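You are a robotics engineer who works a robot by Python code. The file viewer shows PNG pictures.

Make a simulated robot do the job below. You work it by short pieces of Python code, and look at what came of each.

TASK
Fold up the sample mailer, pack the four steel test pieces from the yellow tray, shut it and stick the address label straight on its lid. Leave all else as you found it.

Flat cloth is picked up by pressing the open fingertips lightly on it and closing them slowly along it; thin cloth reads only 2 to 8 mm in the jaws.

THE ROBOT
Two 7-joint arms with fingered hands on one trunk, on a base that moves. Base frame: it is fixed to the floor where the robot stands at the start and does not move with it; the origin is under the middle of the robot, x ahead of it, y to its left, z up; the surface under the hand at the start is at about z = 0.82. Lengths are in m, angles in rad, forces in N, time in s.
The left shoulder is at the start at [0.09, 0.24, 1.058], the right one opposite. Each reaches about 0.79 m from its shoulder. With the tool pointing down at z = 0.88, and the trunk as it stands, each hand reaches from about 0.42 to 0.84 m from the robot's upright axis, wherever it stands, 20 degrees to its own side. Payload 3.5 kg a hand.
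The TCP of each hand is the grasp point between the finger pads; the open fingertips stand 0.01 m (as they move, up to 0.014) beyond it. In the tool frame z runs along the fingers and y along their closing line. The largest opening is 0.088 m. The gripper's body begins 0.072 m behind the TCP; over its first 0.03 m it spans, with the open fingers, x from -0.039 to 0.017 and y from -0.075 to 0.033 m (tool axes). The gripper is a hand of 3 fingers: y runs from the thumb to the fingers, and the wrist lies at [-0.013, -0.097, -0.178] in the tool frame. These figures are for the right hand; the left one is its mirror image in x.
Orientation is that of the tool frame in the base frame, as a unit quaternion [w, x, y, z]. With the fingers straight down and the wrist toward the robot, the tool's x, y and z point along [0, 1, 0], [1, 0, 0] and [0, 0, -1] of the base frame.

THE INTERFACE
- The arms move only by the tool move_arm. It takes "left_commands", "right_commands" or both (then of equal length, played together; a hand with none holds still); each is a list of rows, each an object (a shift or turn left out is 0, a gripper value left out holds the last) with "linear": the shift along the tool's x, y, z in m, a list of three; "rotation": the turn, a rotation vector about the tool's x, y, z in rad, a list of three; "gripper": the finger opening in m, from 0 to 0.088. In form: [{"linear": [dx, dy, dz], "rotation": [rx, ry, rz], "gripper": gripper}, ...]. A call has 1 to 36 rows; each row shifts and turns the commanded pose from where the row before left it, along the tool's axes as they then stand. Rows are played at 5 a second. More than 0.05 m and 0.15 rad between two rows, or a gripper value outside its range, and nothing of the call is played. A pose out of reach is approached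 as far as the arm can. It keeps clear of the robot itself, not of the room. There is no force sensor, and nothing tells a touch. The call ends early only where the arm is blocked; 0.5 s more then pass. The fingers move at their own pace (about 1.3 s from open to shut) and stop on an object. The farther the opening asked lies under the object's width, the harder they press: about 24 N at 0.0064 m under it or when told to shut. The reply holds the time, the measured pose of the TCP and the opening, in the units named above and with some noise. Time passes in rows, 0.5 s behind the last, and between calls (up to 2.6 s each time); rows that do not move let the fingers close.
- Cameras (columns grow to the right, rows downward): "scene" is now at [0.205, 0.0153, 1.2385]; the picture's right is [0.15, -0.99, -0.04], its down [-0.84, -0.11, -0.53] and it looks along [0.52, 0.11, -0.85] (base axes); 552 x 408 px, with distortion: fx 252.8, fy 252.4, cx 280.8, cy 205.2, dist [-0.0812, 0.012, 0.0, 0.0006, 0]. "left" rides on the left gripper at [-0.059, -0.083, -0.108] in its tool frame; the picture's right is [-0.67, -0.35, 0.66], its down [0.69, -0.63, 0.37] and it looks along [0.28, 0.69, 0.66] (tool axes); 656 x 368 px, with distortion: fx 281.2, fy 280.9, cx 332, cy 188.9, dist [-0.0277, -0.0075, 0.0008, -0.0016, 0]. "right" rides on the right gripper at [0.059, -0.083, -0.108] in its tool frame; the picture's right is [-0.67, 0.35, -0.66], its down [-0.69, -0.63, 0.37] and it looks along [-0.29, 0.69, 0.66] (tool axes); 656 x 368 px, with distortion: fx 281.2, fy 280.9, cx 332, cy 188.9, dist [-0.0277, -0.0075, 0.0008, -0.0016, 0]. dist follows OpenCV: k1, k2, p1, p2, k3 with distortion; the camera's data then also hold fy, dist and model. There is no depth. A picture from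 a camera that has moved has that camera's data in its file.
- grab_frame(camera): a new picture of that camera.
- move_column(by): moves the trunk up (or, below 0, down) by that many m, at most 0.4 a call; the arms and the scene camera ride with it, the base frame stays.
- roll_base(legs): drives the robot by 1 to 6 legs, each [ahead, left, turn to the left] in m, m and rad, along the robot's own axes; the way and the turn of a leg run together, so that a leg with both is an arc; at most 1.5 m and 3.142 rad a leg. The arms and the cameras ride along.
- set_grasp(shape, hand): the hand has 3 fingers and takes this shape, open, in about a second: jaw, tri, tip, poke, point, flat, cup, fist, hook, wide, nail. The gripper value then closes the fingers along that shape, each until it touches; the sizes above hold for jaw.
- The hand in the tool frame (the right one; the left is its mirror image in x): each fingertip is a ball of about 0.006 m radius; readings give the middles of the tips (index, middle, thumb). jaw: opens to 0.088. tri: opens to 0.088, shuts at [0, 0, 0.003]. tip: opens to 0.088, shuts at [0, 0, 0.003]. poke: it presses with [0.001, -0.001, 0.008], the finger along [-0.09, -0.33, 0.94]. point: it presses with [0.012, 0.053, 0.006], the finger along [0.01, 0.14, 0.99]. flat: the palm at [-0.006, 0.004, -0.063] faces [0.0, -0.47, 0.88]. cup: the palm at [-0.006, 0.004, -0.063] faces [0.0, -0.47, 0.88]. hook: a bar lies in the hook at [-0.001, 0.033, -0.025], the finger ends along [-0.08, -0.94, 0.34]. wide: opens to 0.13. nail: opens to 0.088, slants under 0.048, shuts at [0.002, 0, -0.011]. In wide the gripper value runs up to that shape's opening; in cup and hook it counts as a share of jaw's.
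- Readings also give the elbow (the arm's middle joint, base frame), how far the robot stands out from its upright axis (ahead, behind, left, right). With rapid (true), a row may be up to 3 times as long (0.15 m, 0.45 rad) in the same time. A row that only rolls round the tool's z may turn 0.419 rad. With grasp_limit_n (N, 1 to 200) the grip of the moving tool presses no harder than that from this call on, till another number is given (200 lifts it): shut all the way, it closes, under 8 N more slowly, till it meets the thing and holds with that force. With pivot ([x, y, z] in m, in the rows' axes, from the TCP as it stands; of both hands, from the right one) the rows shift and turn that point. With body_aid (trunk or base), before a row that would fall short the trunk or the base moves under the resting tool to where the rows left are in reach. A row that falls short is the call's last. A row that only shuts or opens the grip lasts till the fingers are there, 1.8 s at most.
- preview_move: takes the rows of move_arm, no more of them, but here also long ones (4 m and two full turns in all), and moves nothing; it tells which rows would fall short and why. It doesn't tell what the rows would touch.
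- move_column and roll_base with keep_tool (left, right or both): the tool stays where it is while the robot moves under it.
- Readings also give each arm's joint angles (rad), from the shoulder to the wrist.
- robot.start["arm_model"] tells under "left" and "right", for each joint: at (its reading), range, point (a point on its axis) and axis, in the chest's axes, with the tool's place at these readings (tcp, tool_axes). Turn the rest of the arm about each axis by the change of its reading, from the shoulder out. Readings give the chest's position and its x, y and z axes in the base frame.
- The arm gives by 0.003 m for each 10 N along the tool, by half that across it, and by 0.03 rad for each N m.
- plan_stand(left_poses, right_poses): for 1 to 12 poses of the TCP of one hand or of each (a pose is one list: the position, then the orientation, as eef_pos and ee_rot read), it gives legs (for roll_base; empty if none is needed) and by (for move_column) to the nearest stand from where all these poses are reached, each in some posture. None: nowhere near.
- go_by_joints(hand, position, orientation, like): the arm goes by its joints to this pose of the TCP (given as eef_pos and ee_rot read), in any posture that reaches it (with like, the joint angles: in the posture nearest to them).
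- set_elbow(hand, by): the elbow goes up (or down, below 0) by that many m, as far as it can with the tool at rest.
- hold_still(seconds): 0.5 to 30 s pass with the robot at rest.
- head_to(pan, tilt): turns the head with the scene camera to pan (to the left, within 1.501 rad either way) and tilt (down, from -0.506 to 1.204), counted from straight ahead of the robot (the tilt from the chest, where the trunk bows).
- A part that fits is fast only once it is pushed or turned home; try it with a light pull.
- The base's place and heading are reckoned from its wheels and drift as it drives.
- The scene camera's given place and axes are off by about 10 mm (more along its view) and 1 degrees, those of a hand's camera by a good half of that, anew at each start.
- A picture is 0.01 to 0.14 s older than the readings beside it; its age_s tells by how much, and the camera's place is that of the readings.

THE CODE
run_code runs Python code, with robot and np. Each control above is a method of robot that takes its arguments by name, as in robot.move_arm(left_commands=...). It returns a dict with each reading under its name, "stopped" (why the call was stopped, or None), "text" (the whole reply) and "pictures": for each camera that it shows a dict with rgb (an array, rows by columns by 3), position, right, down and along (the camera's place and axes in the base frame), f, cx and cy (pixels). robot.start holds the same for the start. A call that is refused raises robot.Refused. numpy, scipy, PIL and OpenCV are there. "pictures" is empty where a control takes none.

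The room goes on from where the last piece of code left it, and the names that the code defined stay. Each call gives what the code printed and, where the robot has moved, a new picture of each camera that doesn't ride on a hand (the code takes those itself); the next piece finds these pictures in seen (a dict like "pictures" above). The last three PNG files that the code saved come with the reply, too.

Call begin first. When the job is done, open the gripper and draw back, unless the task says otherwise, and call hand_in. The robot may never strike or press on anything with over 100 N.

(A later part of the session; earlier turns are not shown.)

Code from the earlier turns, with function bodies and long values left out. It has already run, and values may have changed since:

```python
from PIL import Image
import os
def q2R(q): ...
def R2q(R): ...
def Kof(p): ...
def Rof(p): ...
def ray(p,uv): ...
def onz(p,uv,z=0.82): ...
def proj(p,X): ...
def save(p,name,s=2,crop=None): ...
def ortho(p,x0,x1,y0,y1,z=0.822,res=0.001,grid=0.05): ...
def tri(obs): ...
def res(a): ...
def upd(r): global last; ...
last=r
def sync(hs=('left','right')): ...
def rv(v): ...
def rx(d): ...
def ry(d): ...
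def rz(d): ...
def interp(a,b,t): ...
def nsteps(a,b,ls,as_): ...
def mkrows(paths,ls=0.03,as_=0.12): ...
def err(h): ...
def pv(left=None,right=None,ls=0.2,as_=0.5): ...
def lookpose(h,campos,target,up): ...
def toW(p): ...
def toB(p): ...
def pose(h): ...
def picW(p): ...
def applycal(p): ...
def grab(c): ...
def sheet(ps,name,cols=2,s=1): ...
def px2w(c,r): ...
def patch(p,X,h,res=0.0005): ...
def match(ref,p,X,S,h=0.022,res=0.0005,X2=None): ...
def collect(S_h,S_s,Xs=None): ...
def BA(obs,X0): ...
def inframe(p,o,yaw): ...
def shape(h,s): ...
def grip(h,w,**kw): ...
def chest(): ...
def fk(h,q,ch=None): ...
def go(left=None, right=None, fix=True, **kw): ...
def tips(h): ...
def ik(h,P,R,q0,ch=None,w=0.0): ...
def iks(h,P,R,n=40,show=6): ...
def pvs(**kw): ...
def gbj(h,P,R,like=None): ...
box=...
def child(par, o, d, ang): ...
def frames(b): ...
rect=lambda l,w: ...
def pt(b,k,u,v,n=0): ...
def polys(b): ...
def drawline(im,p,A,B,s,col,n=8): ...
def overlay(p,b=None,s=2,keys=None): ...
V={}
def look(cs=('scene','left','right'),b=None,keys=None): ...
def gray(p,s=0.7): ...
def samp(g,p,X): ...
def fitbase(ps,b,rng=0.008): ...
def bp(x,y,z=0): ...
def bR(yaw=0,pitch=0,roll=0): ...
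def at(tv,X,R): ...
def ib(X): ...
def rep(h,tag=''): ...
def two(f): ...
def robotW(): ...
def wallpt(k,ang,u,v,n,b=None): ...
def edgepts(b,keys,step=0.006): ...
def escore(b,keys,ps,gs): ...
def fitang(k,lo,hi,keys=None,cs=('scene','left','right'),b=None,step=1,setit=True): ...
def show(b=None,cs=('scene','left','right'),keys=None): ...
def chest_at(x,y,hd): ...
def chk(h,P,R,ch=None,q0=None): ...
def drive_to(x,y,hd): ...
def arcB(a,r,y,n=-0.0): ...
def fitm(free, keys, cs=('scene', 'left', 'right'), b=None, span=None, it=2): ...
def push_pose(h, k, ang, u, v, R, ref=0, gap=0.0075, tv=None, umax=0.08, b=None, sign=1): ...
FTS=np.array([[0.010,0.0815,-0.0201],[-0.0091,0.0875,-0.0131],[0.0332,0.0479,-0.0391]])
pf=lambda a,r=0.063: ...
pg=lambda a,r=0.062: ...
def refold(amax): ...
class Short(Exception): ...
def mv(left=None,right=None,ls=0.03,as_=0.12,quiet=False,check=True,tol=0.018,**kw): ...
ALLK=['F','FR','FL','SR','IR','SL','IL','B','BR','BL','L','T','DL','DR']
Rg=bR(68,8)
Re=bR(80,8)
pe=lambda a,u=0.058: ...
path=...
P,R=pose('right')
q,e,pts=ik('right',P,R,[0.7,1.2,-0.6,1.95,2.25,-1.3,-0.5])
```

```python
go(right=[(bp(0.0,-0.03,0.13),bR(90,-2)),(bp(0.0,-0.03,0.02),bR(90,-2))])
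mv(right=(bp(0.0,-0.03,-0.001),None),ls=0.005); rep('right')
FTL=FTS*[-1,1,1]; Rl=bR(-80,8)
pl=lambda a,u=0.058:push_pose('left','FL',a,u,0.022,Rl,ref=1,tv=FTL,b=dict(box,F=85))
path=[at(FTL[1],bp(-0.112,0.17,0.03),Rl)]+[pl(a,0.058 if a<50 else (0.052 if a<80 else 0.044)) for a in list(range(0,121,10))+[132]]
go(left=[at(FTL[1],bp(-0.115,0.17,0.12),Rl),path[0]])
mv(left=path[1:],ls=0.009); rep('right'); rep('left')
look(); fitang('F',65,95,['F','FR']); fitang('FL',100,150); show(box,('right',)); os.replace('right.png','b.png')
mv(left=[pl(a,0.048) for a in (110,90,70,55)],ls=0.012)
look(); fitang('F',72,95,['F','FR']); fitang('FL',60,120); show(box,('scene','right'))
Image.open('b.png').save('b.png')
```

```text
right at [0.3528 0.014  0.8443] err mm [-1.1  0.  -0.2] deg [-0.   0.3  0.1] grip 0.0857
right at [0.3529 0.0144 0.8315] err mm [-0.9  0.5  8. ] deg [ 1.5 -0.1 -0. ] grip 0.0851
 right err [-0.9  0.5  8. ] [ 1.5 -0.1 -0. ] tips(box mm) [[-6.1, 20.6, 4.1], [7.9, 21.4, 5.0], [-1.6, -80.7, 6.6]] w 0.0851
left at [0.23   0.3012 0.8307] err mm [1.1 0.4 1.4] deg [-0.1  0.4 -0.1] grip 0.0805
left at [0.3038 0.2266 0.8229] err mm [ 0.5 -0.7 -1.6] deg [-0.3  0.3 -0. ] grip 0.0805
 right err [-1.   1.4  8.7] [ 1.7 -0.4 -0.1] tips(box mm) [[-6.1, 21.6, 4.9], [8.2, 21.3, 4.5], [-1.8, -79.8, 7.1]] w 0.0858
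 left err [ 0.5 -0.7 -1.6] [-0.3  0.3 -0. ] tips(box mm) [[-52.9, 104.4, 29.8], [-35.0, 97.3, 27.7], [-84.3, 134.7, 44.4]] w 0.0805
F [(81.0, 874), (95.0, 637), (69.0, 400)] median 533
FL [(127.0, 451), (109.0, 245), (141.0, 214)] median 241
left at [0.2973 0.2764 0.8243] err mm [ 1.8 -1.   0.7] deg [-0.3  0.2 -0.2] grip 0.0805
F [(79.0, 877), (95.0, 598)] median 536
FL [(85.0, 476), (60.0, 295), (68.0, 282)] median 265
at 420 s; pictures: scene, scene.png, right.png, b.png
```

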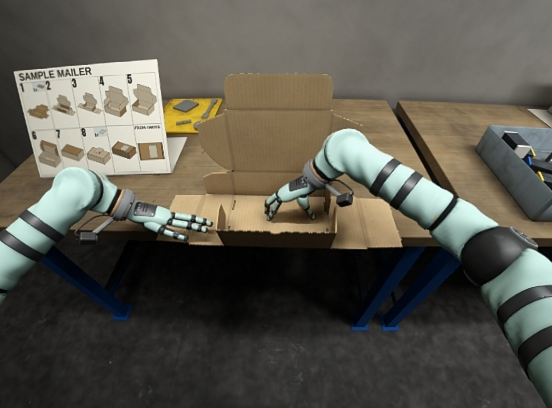

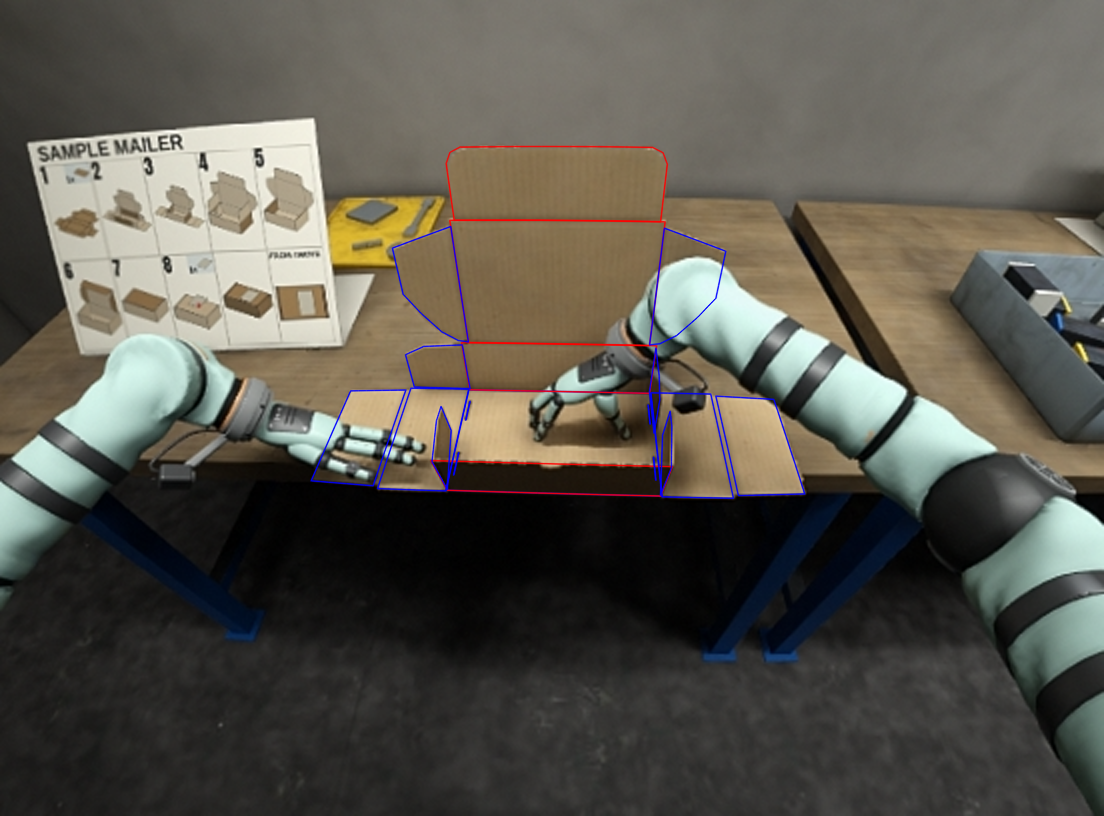

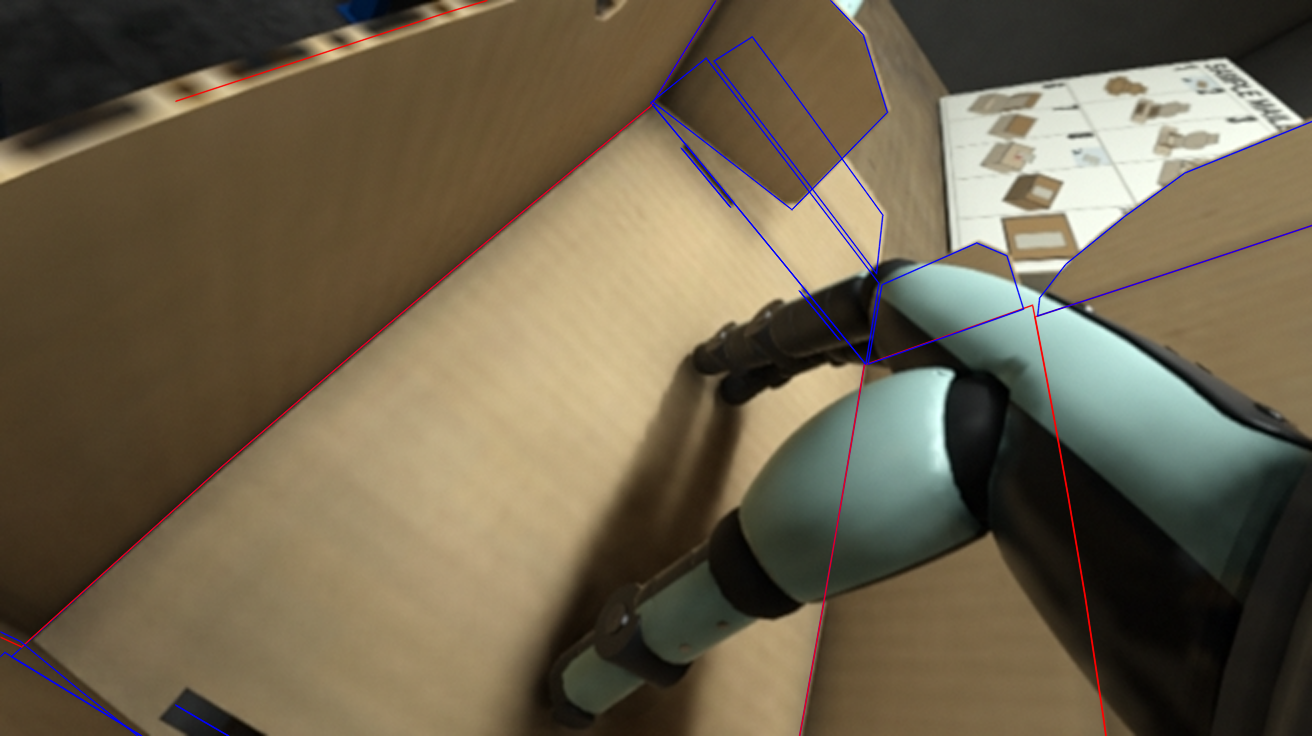

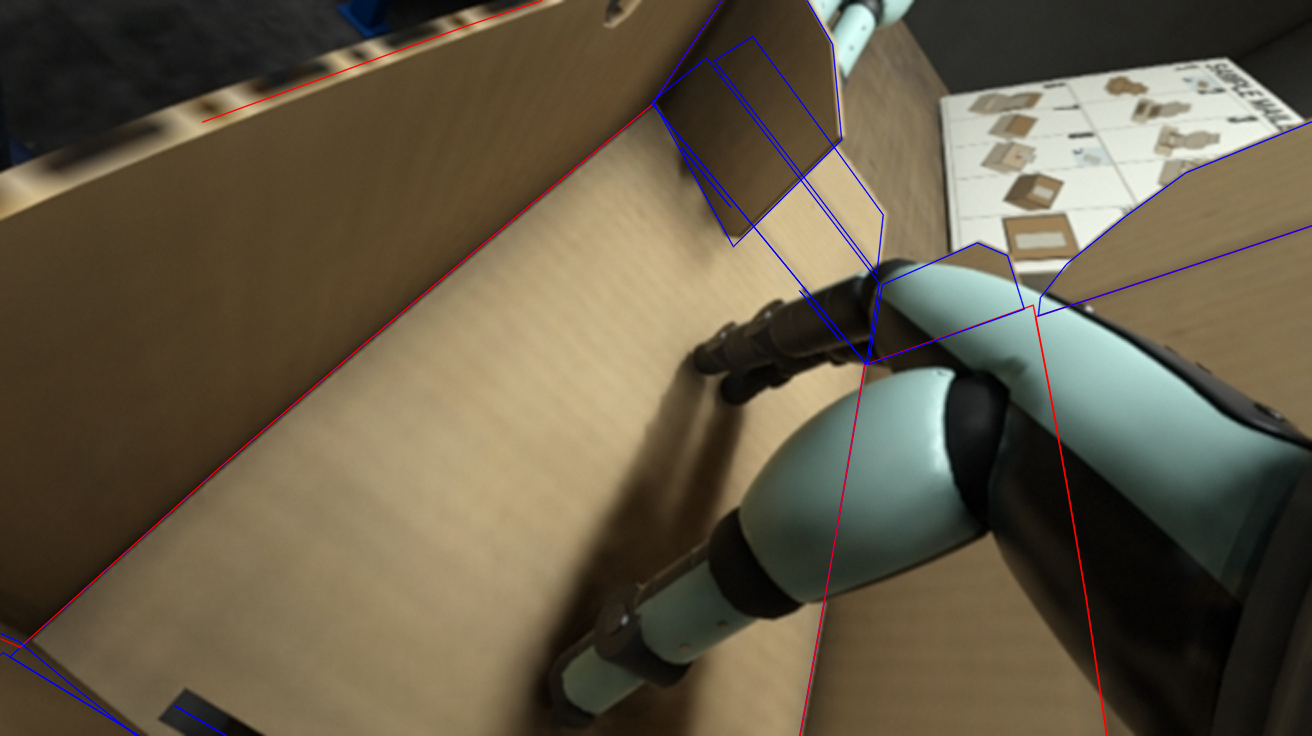

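```python
Rl=bR(-72,8)
pb=lambda a,u=0.06:push_pose('left','BL',a,u,-0.026,Rl,ref=0,tv=FTL)
pre=[at(FTL[0],bp(-0.04,0.215,0.035),Rl),at(FTL[0],bp(0.10,0.215,0.03),Rl),at(FTL[0],bp(0.10,0.18,0.028),Rl)]
path=[pb(a,0.063 if a<30 else 0.06) for a in list(range(0,121,10))+[130]]
for P,R in path[::3]: print(np.round(ib(P+FTL@R.T)*1000).tolist())
go(left=pre)
mv(left=path,ls=0.009); rep('right'); rep('left')
look(); fitang('B',65,95,['B','BR','L','T','DL','DR']); fitang('BL',100,150); show(box,('right',)); os.replace('right.png','b.png')
mv(left=[pb(a) for a in (110,90,70,55)],ls=0.012)
look(); fitang('B',72,95,['B','BR','L','T','DL','DR']); fitang('BL',60,120); show(box,('scene','right'))
Image.open('b.png').save('b.png')
```

```text
[[87.0, 179.0, 25.0], [107.0, 178.0, 19.0], [53.0, 205.0, 39.0]]
[[56.0, 171.0, 27.0], [76.0, 171.0, 21.0], [23.0, 198.0, 41.0]]
[[31.0, 152.0, 28.0], [51.0, 151.0, 22.0], [-2.0, 179.0, 42.0]]
[[19.0, 124.0, 29.0], [40.0, 123.0, 23.0], [-14.0, 151.0, 43.0]]
[[18.0, 101.0, 29.0], [38.0, 101.0, 23.0], [-15.0, 128.0, 43.0]]
Traceback (most recent call last):
  File "code62", line 7, in <module>
    go(left=pre)
    ~~^^^^^^^^^^
  File "code18", line 6, in go
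    ok=mv(left=left,right=right,quiet=True,**kw)
  File "code54", line 13, in mv
    if 'fall short' in t: raise Short('PREVIEW (%d rows): '%len(idx)+'\n'.join(l for l in t.split('\n') if 'fingertips at the last' not in l)[:500])
                          ^^^^^^^^^^^^^^^^^^^^^^^^^^^^^^^^^^^^^^^^^^^^^^^^^^^^^^^^^^^^^^^^^^^^^^^^^^^^^^^^^^^^^^^^^^^^^^^^^^^^^^^^^^^^^^^^^^^^^^^^^^
Short: PREVIEW (10 rows): left hand would fall short: row 8 (row 8: the arm is stretched; short by 0.006 m and 0.0 rad; another posture of the arm reaches the last pose; with body_aid the robot looks for a place from which the rows are in reach)
at 420 s; pictures: scene
```

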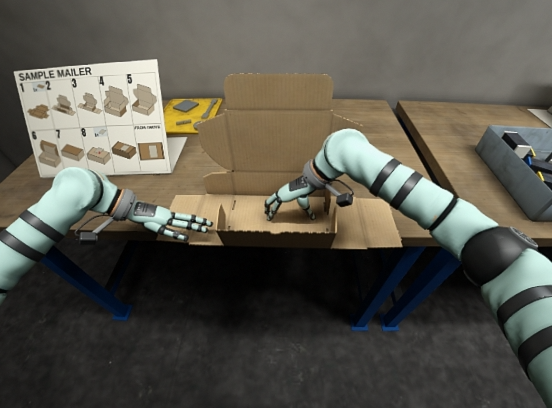

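```python
Rl=bR(-64,8)
pre=[at(FTL[0],bp(-0.04,0.21,0.035),Rl),at(FTL[0],bp(0.096,0.208,0.03),Rl),at(FTL[0],bp(0.096,0.181,0.028),Rl)]
path=[pb(a,0.064 if a<30 else 0.06) for a in list(range(0,121,10))+[130]]
go(left=pre)
mv(left=path,ls=0.009); rep('right'); rep('left')
look(); fitang('B',65,95,['B','BR','L','T','DL','DR']); fitang('BL',100,150); show(box,('right',)); os.replace('right.png','b.png')
mv(left=[pb(a) for a in (110,90,70,55)],ls=0.012)
look(); fitang('B',72,95,['B','BR','L','T','DL','DR']); fitang('BL',60,120); show(box,('scene','right'))
Image.open('b.png').save('b.png')
```

```text
left at [0.4343 0.2953 0.8207] err mm [-1.  -1.2 -0.6] deg [ 0.2 -0.1 -0. ] grip 0.0805
left at [0.3558 0.2092 0.8224] err mm [-1.3 -0.7  0.1] deg [ 0.  -0.   0.2] grip 0.0805
 right err [-1.2  1.7  8.6] [ 1.6 -0.4 -0.1] tips(box mm) [[-6.3, 21.8, 4.7], [7.8, 21.2, 3.6], [-1.9, -79.6, 7.1]] w 0.0856
 left err [-1.3 -0.7  0.1] [ 0.  -0.   0.2] tips(box mm) [[19.3, 91.8, 28.7], [39.9, 91.4, 26.9], [-17.2, 112.3, 44.0]] w 0.0805
B [(83.0, 1451), (95.0, 1080)] median 1080
BL [(131.0, 396), (136.0, 356), (119.0, 313)] median 301
left at [0.3748 0.2748 0.8236] err mm [ 0.1  1.  -0.2] deg [ 0.1 -0.   0.1] grip 0.0805
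B [(80.0, 1410), (95.0, 1023)] median 1179
BL [(81.0, 385), (69.0, 321), (65.0, 321)] median 277
at 430 s; pictures: scene, scene.png, right.png, b.png
```

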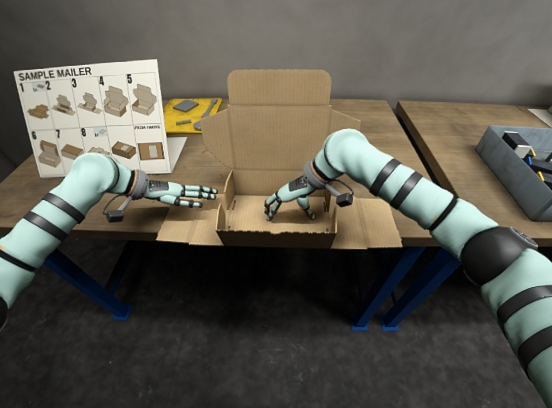

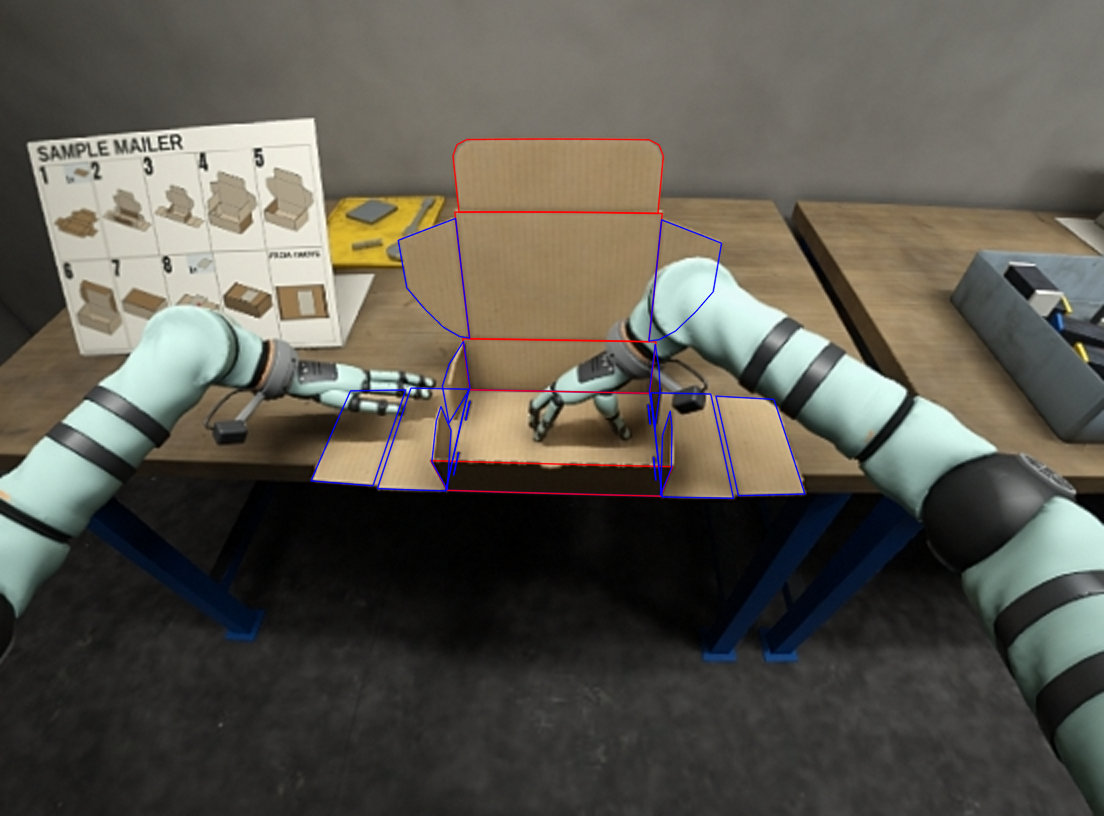

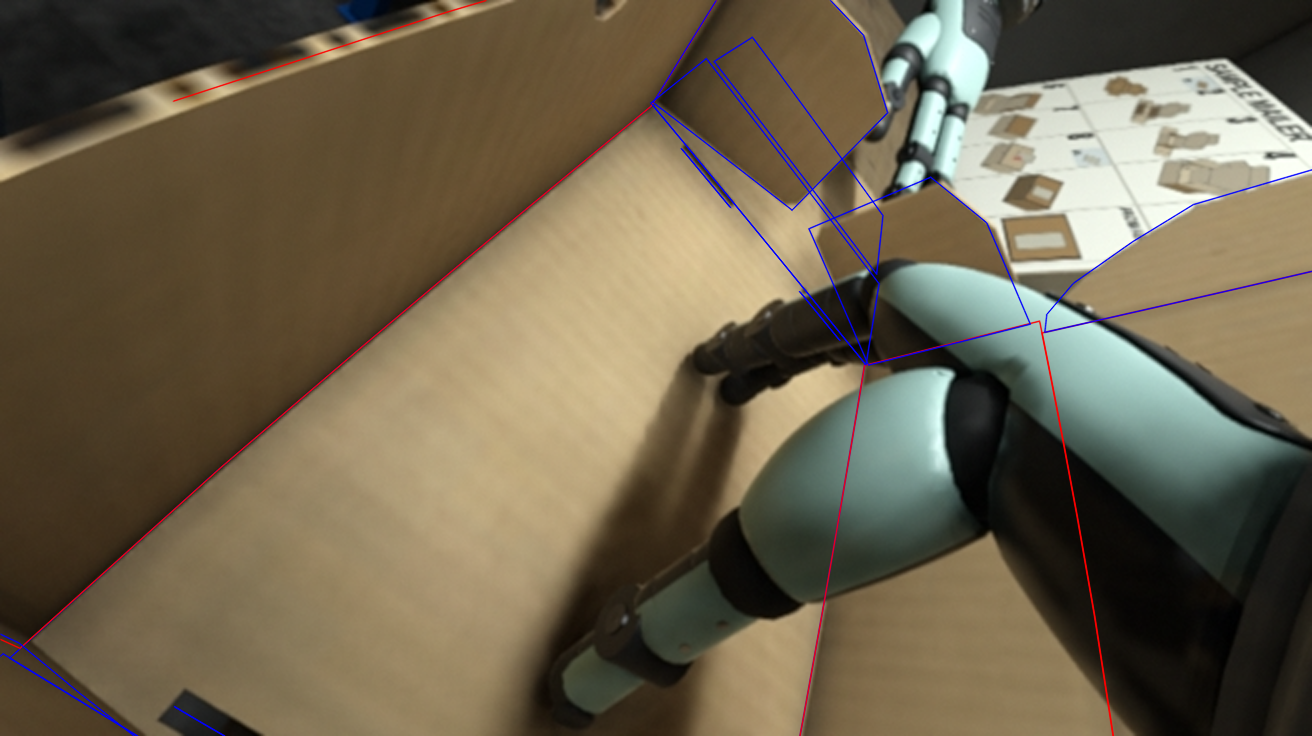

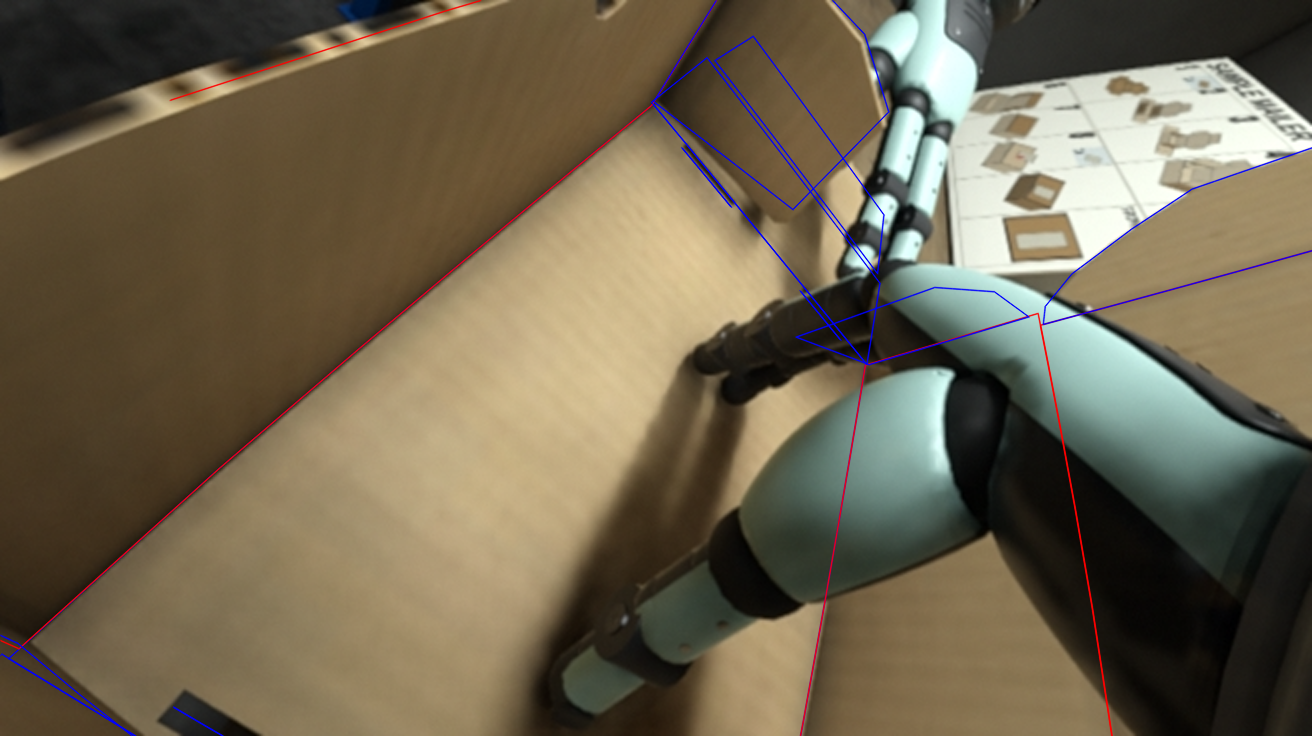

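```python
Rn=bR(-80,14); KB=['B','BR','BL','L','T','DL','DR']
pm=lambda x,y,z:at(FTL[1],bp(x,y,z),Rn)
go(left=[at(FTL[1],bp(0.03,0.19,0.10),Rl),pm(0.04,0.108,0.10)])
mv(left=[pm(0.04,0.108,0.078),pm(0.036,0.108,0.068)],ls=0.004); rep('left')
look(); fitang('B',75,95,KB,step=0.5); show(box,('right',)); os.replace('right.png','a.png')
mv(left=[pm(0.036,0.108,0.10),pm(-0.035,0.108,0.10)],ls=0.012,quiet=True)
mv(left=[pm(-0.035,0.108,0.078),pm(-0.031,0.108,0.068)],ls=0.004); rep('left')
look(); fitang('F',75,95,['F','FR','FL'],step=0.5); show(box,('right',)); os.replace('right.png','b.png')
mv(left=[pm(-0.031,0.108,0.10),pm(-0.03,0.21,0.11)],ls=0.012,quiet=True)
look(); fitang('B',75,95,KB,step=0.5); fitang('F',75,95,['F','FR','FL'],step=0.5); fitm(['FL','BL','FR','BR'],ALLK); show(box,('left',))
Image.open('a.png').save('a.png'); Image.open('b.png').save('b.png'); Image.open('left.png').save('left.png')
```

```text
left at [0.379  0.2314 0.8929] err mm [0.2 1.4 2.3] deg [ 0.2 -0.3  0.2] grip 0.0805
left at [0.3743 0.2303 0.8609] err mm [-0.6  0.1  2.3] deg [ 0.2 -0.4  0.3] grip 0.0805
 left err [-0.6  0.1  2.3] [ 0.2 -0.4  0.3] tips(box mm) [[15.0, 113.1, 74.8], [34.8, 107.0, 74.2], [-15.0, 144.6, 86.1]] w 0.0805
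B [(79.5, 2292), (95.0, 1696)] median 1814
left at [0.3063 0.2323 0.8593] err mm [-1.6 -0.5  0.7] deg [ 0.  -0.4  0.4] grip 0.0001
 left err [-1.6 -0.5  0.7] [ 0.  -0.4  0.4] tips(box mm) [[-52.5, 111.7, 74.1], [-33.1, 106.5, 72.7], [-82.9, 144.0, 84.6]] w 0.0001
F [(80.0, 1447), (94.5, 956), (90.0, 915)] median 956
B [(79.0, 2392), (95.0, 1856), (90.0, 1791)] median 1854
F [(80.0, 1579), (93.5, 972)] median 1048
{'FL': 82.9, 'BL': 83.8, 'FR': 85.4, 'BR': 87.9} 6012
at 442 s; pictures: scene, a.png, b.png, left.png
```

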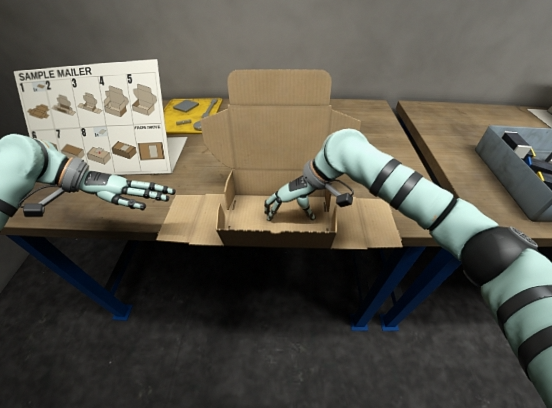

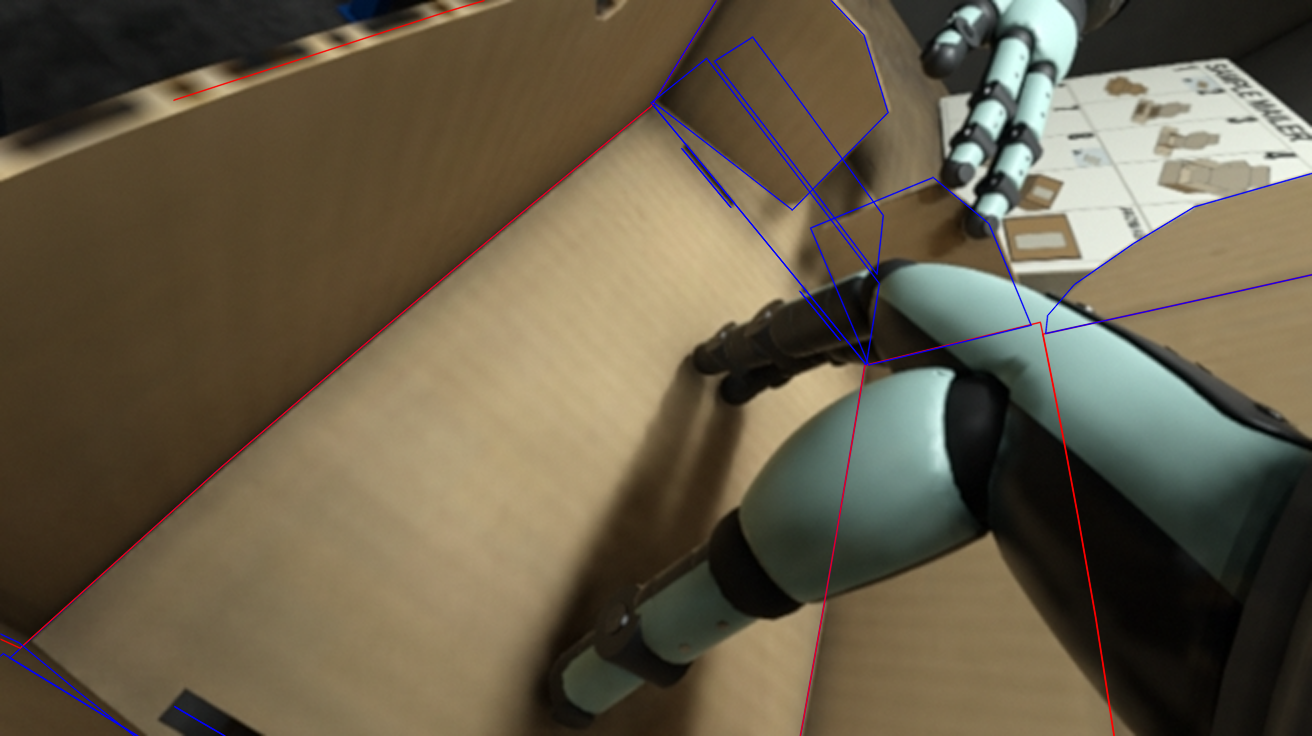

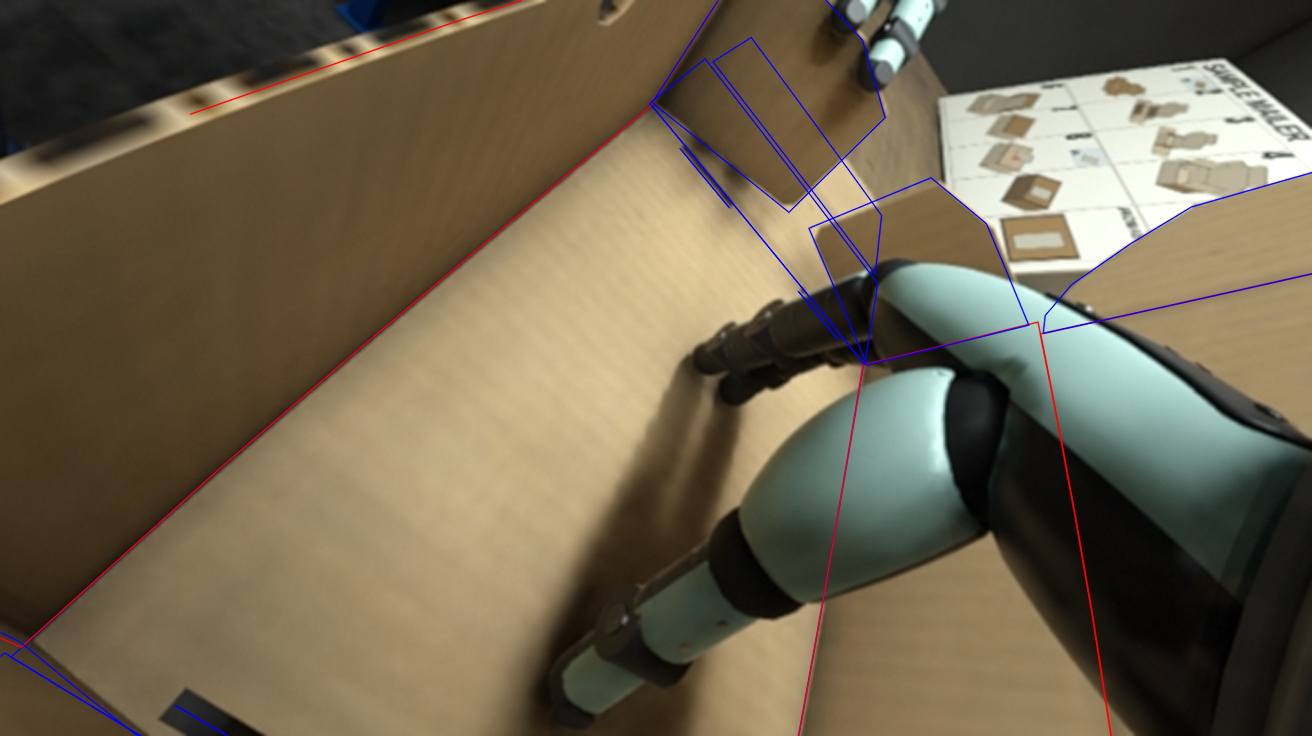

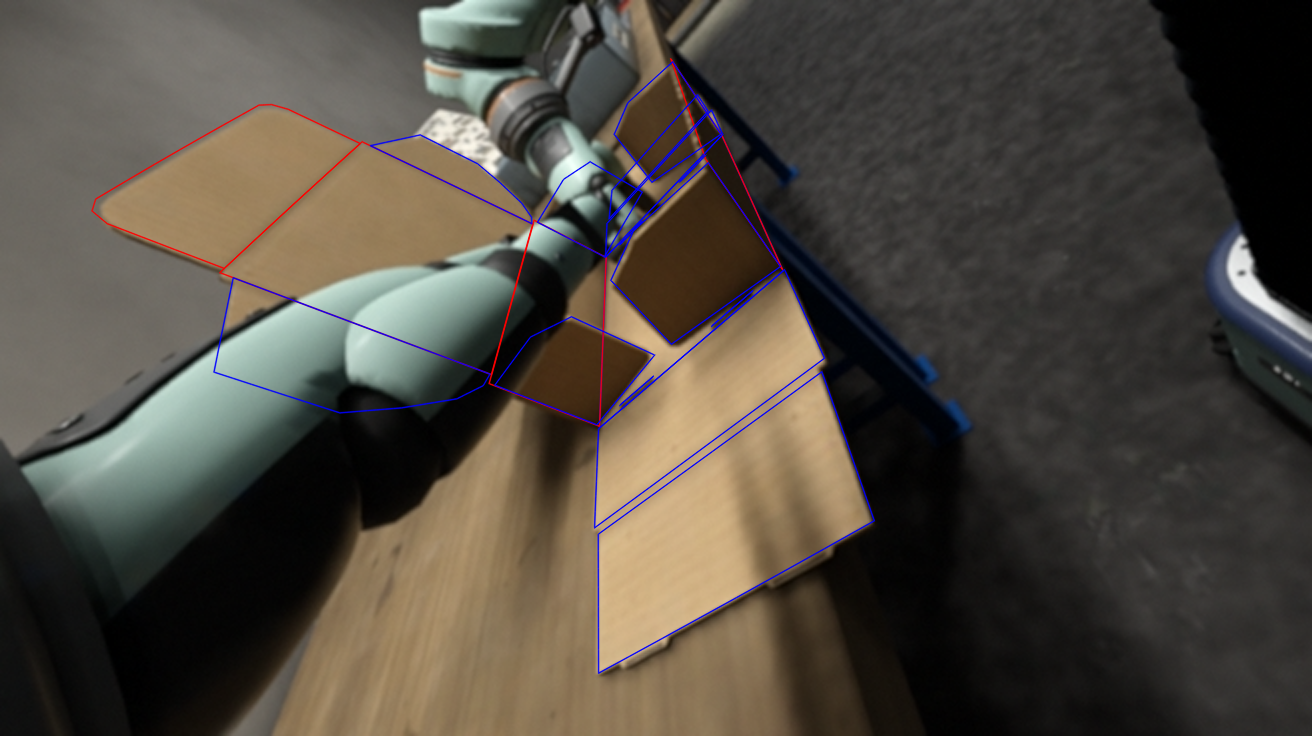

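```python
Rn=bR(-66,5); pi_=lambda x,y,z:at(FTL[0],bp(x,y,z),Rn)
go(left=[pi_(0.03,0.205,0.16),pi_(0.124,0.20,0.17),pi_(0.124,0.155,0.17)])
mv(left=[pi_(0.075,0.155,0.17)],ls=0.005); rep('left')
look(); fitang('B',75,98,['B','BR','BL','L','T','DR'],step=0.5); show(box,('right',)); os.replace('right.png','a.png')
mv(left=[pi_(0.105,0.155,0.17)],ls=0.005,quiet=True)
mv(left=[pi_(0.112,0.205,0.17),pi_(0.0,0.21,0.15)],ls=0.015,quiet=True)
Rg=bR(-68,8); pgl=lambda a:at(FTL[1],wallpt('F',a,0.062,-0.085,-0.009),Rg)
go(left=[at(FTL[1],bp(-0.115,0.15,0.12),Rg),at(FTL[1],bp(-0.115,0.085,0.055),Rg)])
mv(left=[pgl(a) for a in (76,82,88,94)],ls=0.005); rep('left')
look(); fitang('F',75,98,['F','FR','FL'],step=0.5)
mv(left=[pgl(a) for a in (88,82,76,68)],ls=0.005,quiet=True)
look(); fitang('B',75,95,KB,step=0.5); fitang('F',75,95,['F','FR','FL'],step=0.5); fitm(['x','y','yaw','FL','BL','FR','BR'],ALLK); show(box,('scene','right'))
Image.open('a.png').save('a.png')
```

```text
left at [0.463  0.2755 0.9662] err mm [-1.4  3.9 -1.2] deg [ 0.2 -0.1  0.2] grip 0.0809
left at [0.413  0.2746 0.9661] err mm [-2.4  1.2 -1.3] deg [0.2 0.1 0.1] grip 0.0002
 left err [-2.4  1.2 -1.3] [0.2 0.1 0.1] tips(box mm) [[72.6, 156.5, 169.9], [92.5, 156.0, 165.8], [36.4, 178.4, 185.2]] w 0.0002
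B [(93.0, 1930), (96.0, 1908), (75.0, 1226)] median 1482
left at [0.206  0.2082 0.8544] err mm [ 0.1 -1.7  0.1] deg [ 0.1 -0.1  0.2] grip 0.0804
left at [0.2385 0.2079 0.8612] err mm [-0.3 -0.7  0.1] deg [0.1 0.  0.1] grip 0.0804
 left err [-0.3 -0.7  0.1] [0.1 0.  0.1] tips(box mm) [[-102.3, 85.1, 67.4], [-82.6, 82.2, 65.2], [-138.3, 107.9, 82.6]] w 0.0804
F [(92.0, 1444), (78.5, 727)] median 937
B [(89.0, 2176)] median 1727
F [(87.5, 1332), (94.5, 1089)] median 1006
{'x': 0.355, 'y': 0.0439, 'yaw': -2.1473, 'FL': 83.6, 'BL': 87.3, 'FR': 91.7, 'BR': 89.3} 5143
at 461 s; pictures: scene, scene.png, right.png, a.png
```

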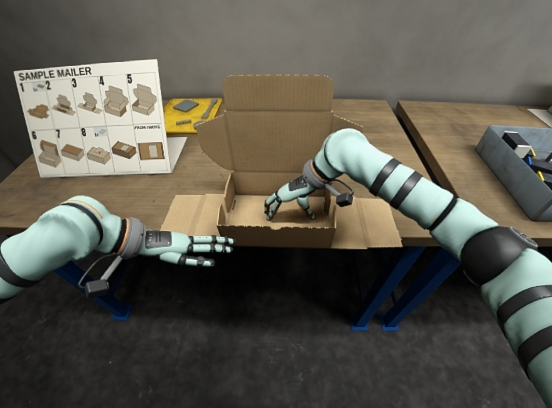

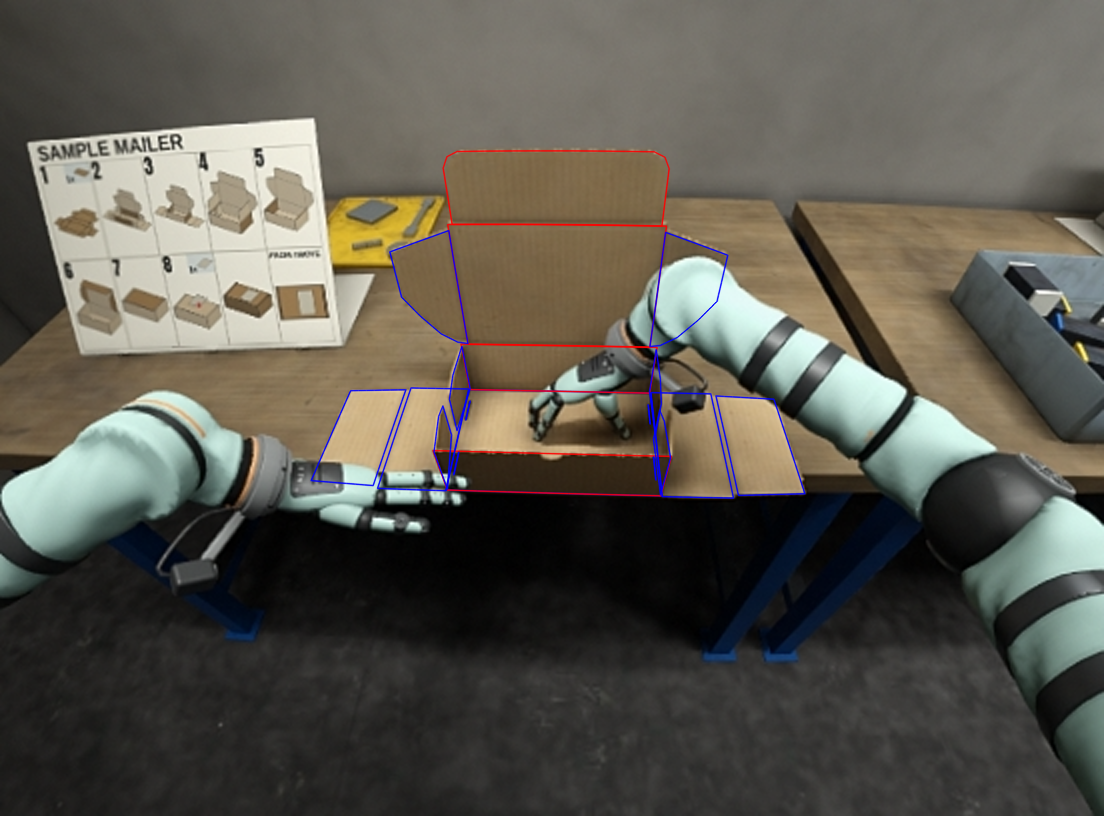

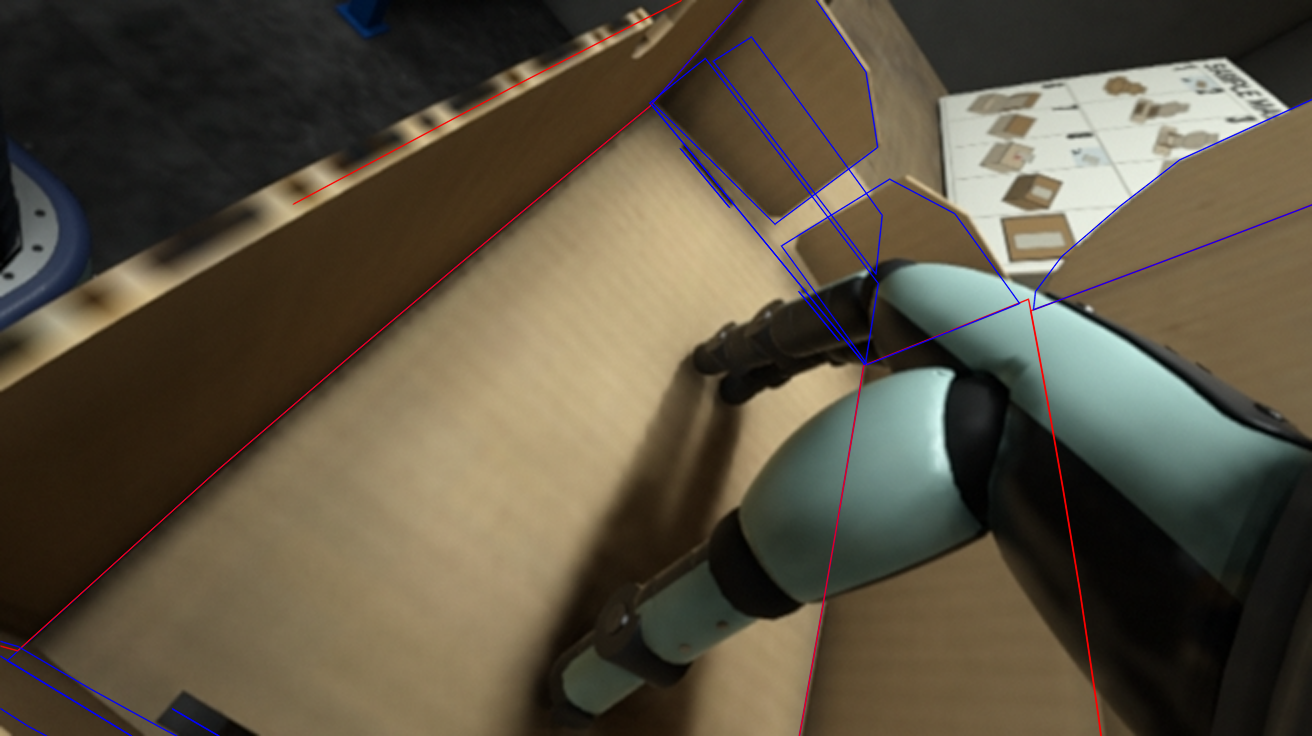

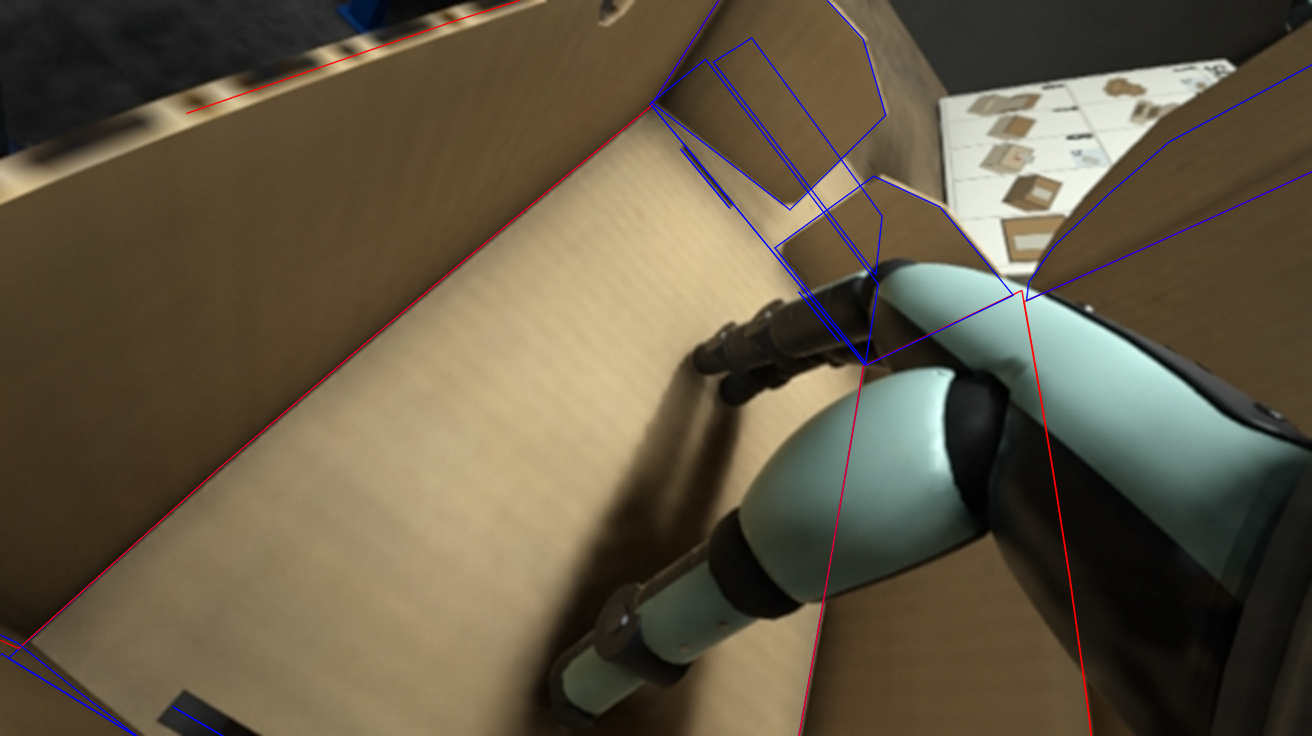

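```python
ps=lambda a,x,R,u=0.062:at(FTL[1],wallpt('SL',a,u,-x,-0.009),R)
Ra=bR(-62,20)
go(left=[at(FTL[1],bp(-0.115,0.18,0.04),Ra),at(FTL[1],bp(-0.105,0.18,-0.016),Ra),at(FTL[1],bp(-0.063,0.18,-0.016),Ra)]); rep('left'); print(last['left_joint angles'])
mv(left=[ps(a,-0.063,Ra) for a in (0,8,16,24,30)],ls=0.006); rep('left'); rep('right')
box['SL']=33; look(b=box)
```

```text
left at [0.2564 0.2927 0.7671] err mm [-0.3  0.5  0.8] deg [ 0.2 -0.1 -0.1] grip 0.0804
 left err [-0.3  0.5  0.8] [ 0.2 -0.1 -0.1] tips(box mm) [[-84.0, 180.0, -11.5], [-62.8, 179.7, -11.2], [-123.3, 201.1, -3.9]] w 0.0804
[0.353, 1.007, -0.267, 1.768, 2.047, -1.025, -0.724]
left at [0.2572 0.2883 0.8041] err mm [ 0.6  0.4 -0.7] deg [ 0.3 -0.1  0.2] grip 0.0
 left err [ 0.6  0.4 -0.7] [ 0.3 -0.1  0.2] tips(box mm) [[-82.0, 174.8, 27.2], [-62.4, 176.7, 25.2], [-122.1, 196.6, 33.0]] w 0.0
 right err [-1.   0.7  9.4] [ 1.7 -0.4 -0.1] tips(box mm) [[-6.1, 20.9, 5.6], [7.9, 20.6, 5.3], [-1.7, -80.5, 7.8]] w 0.0861
at 467 s; pictures: scene, scene.png, left.png, right.png
```

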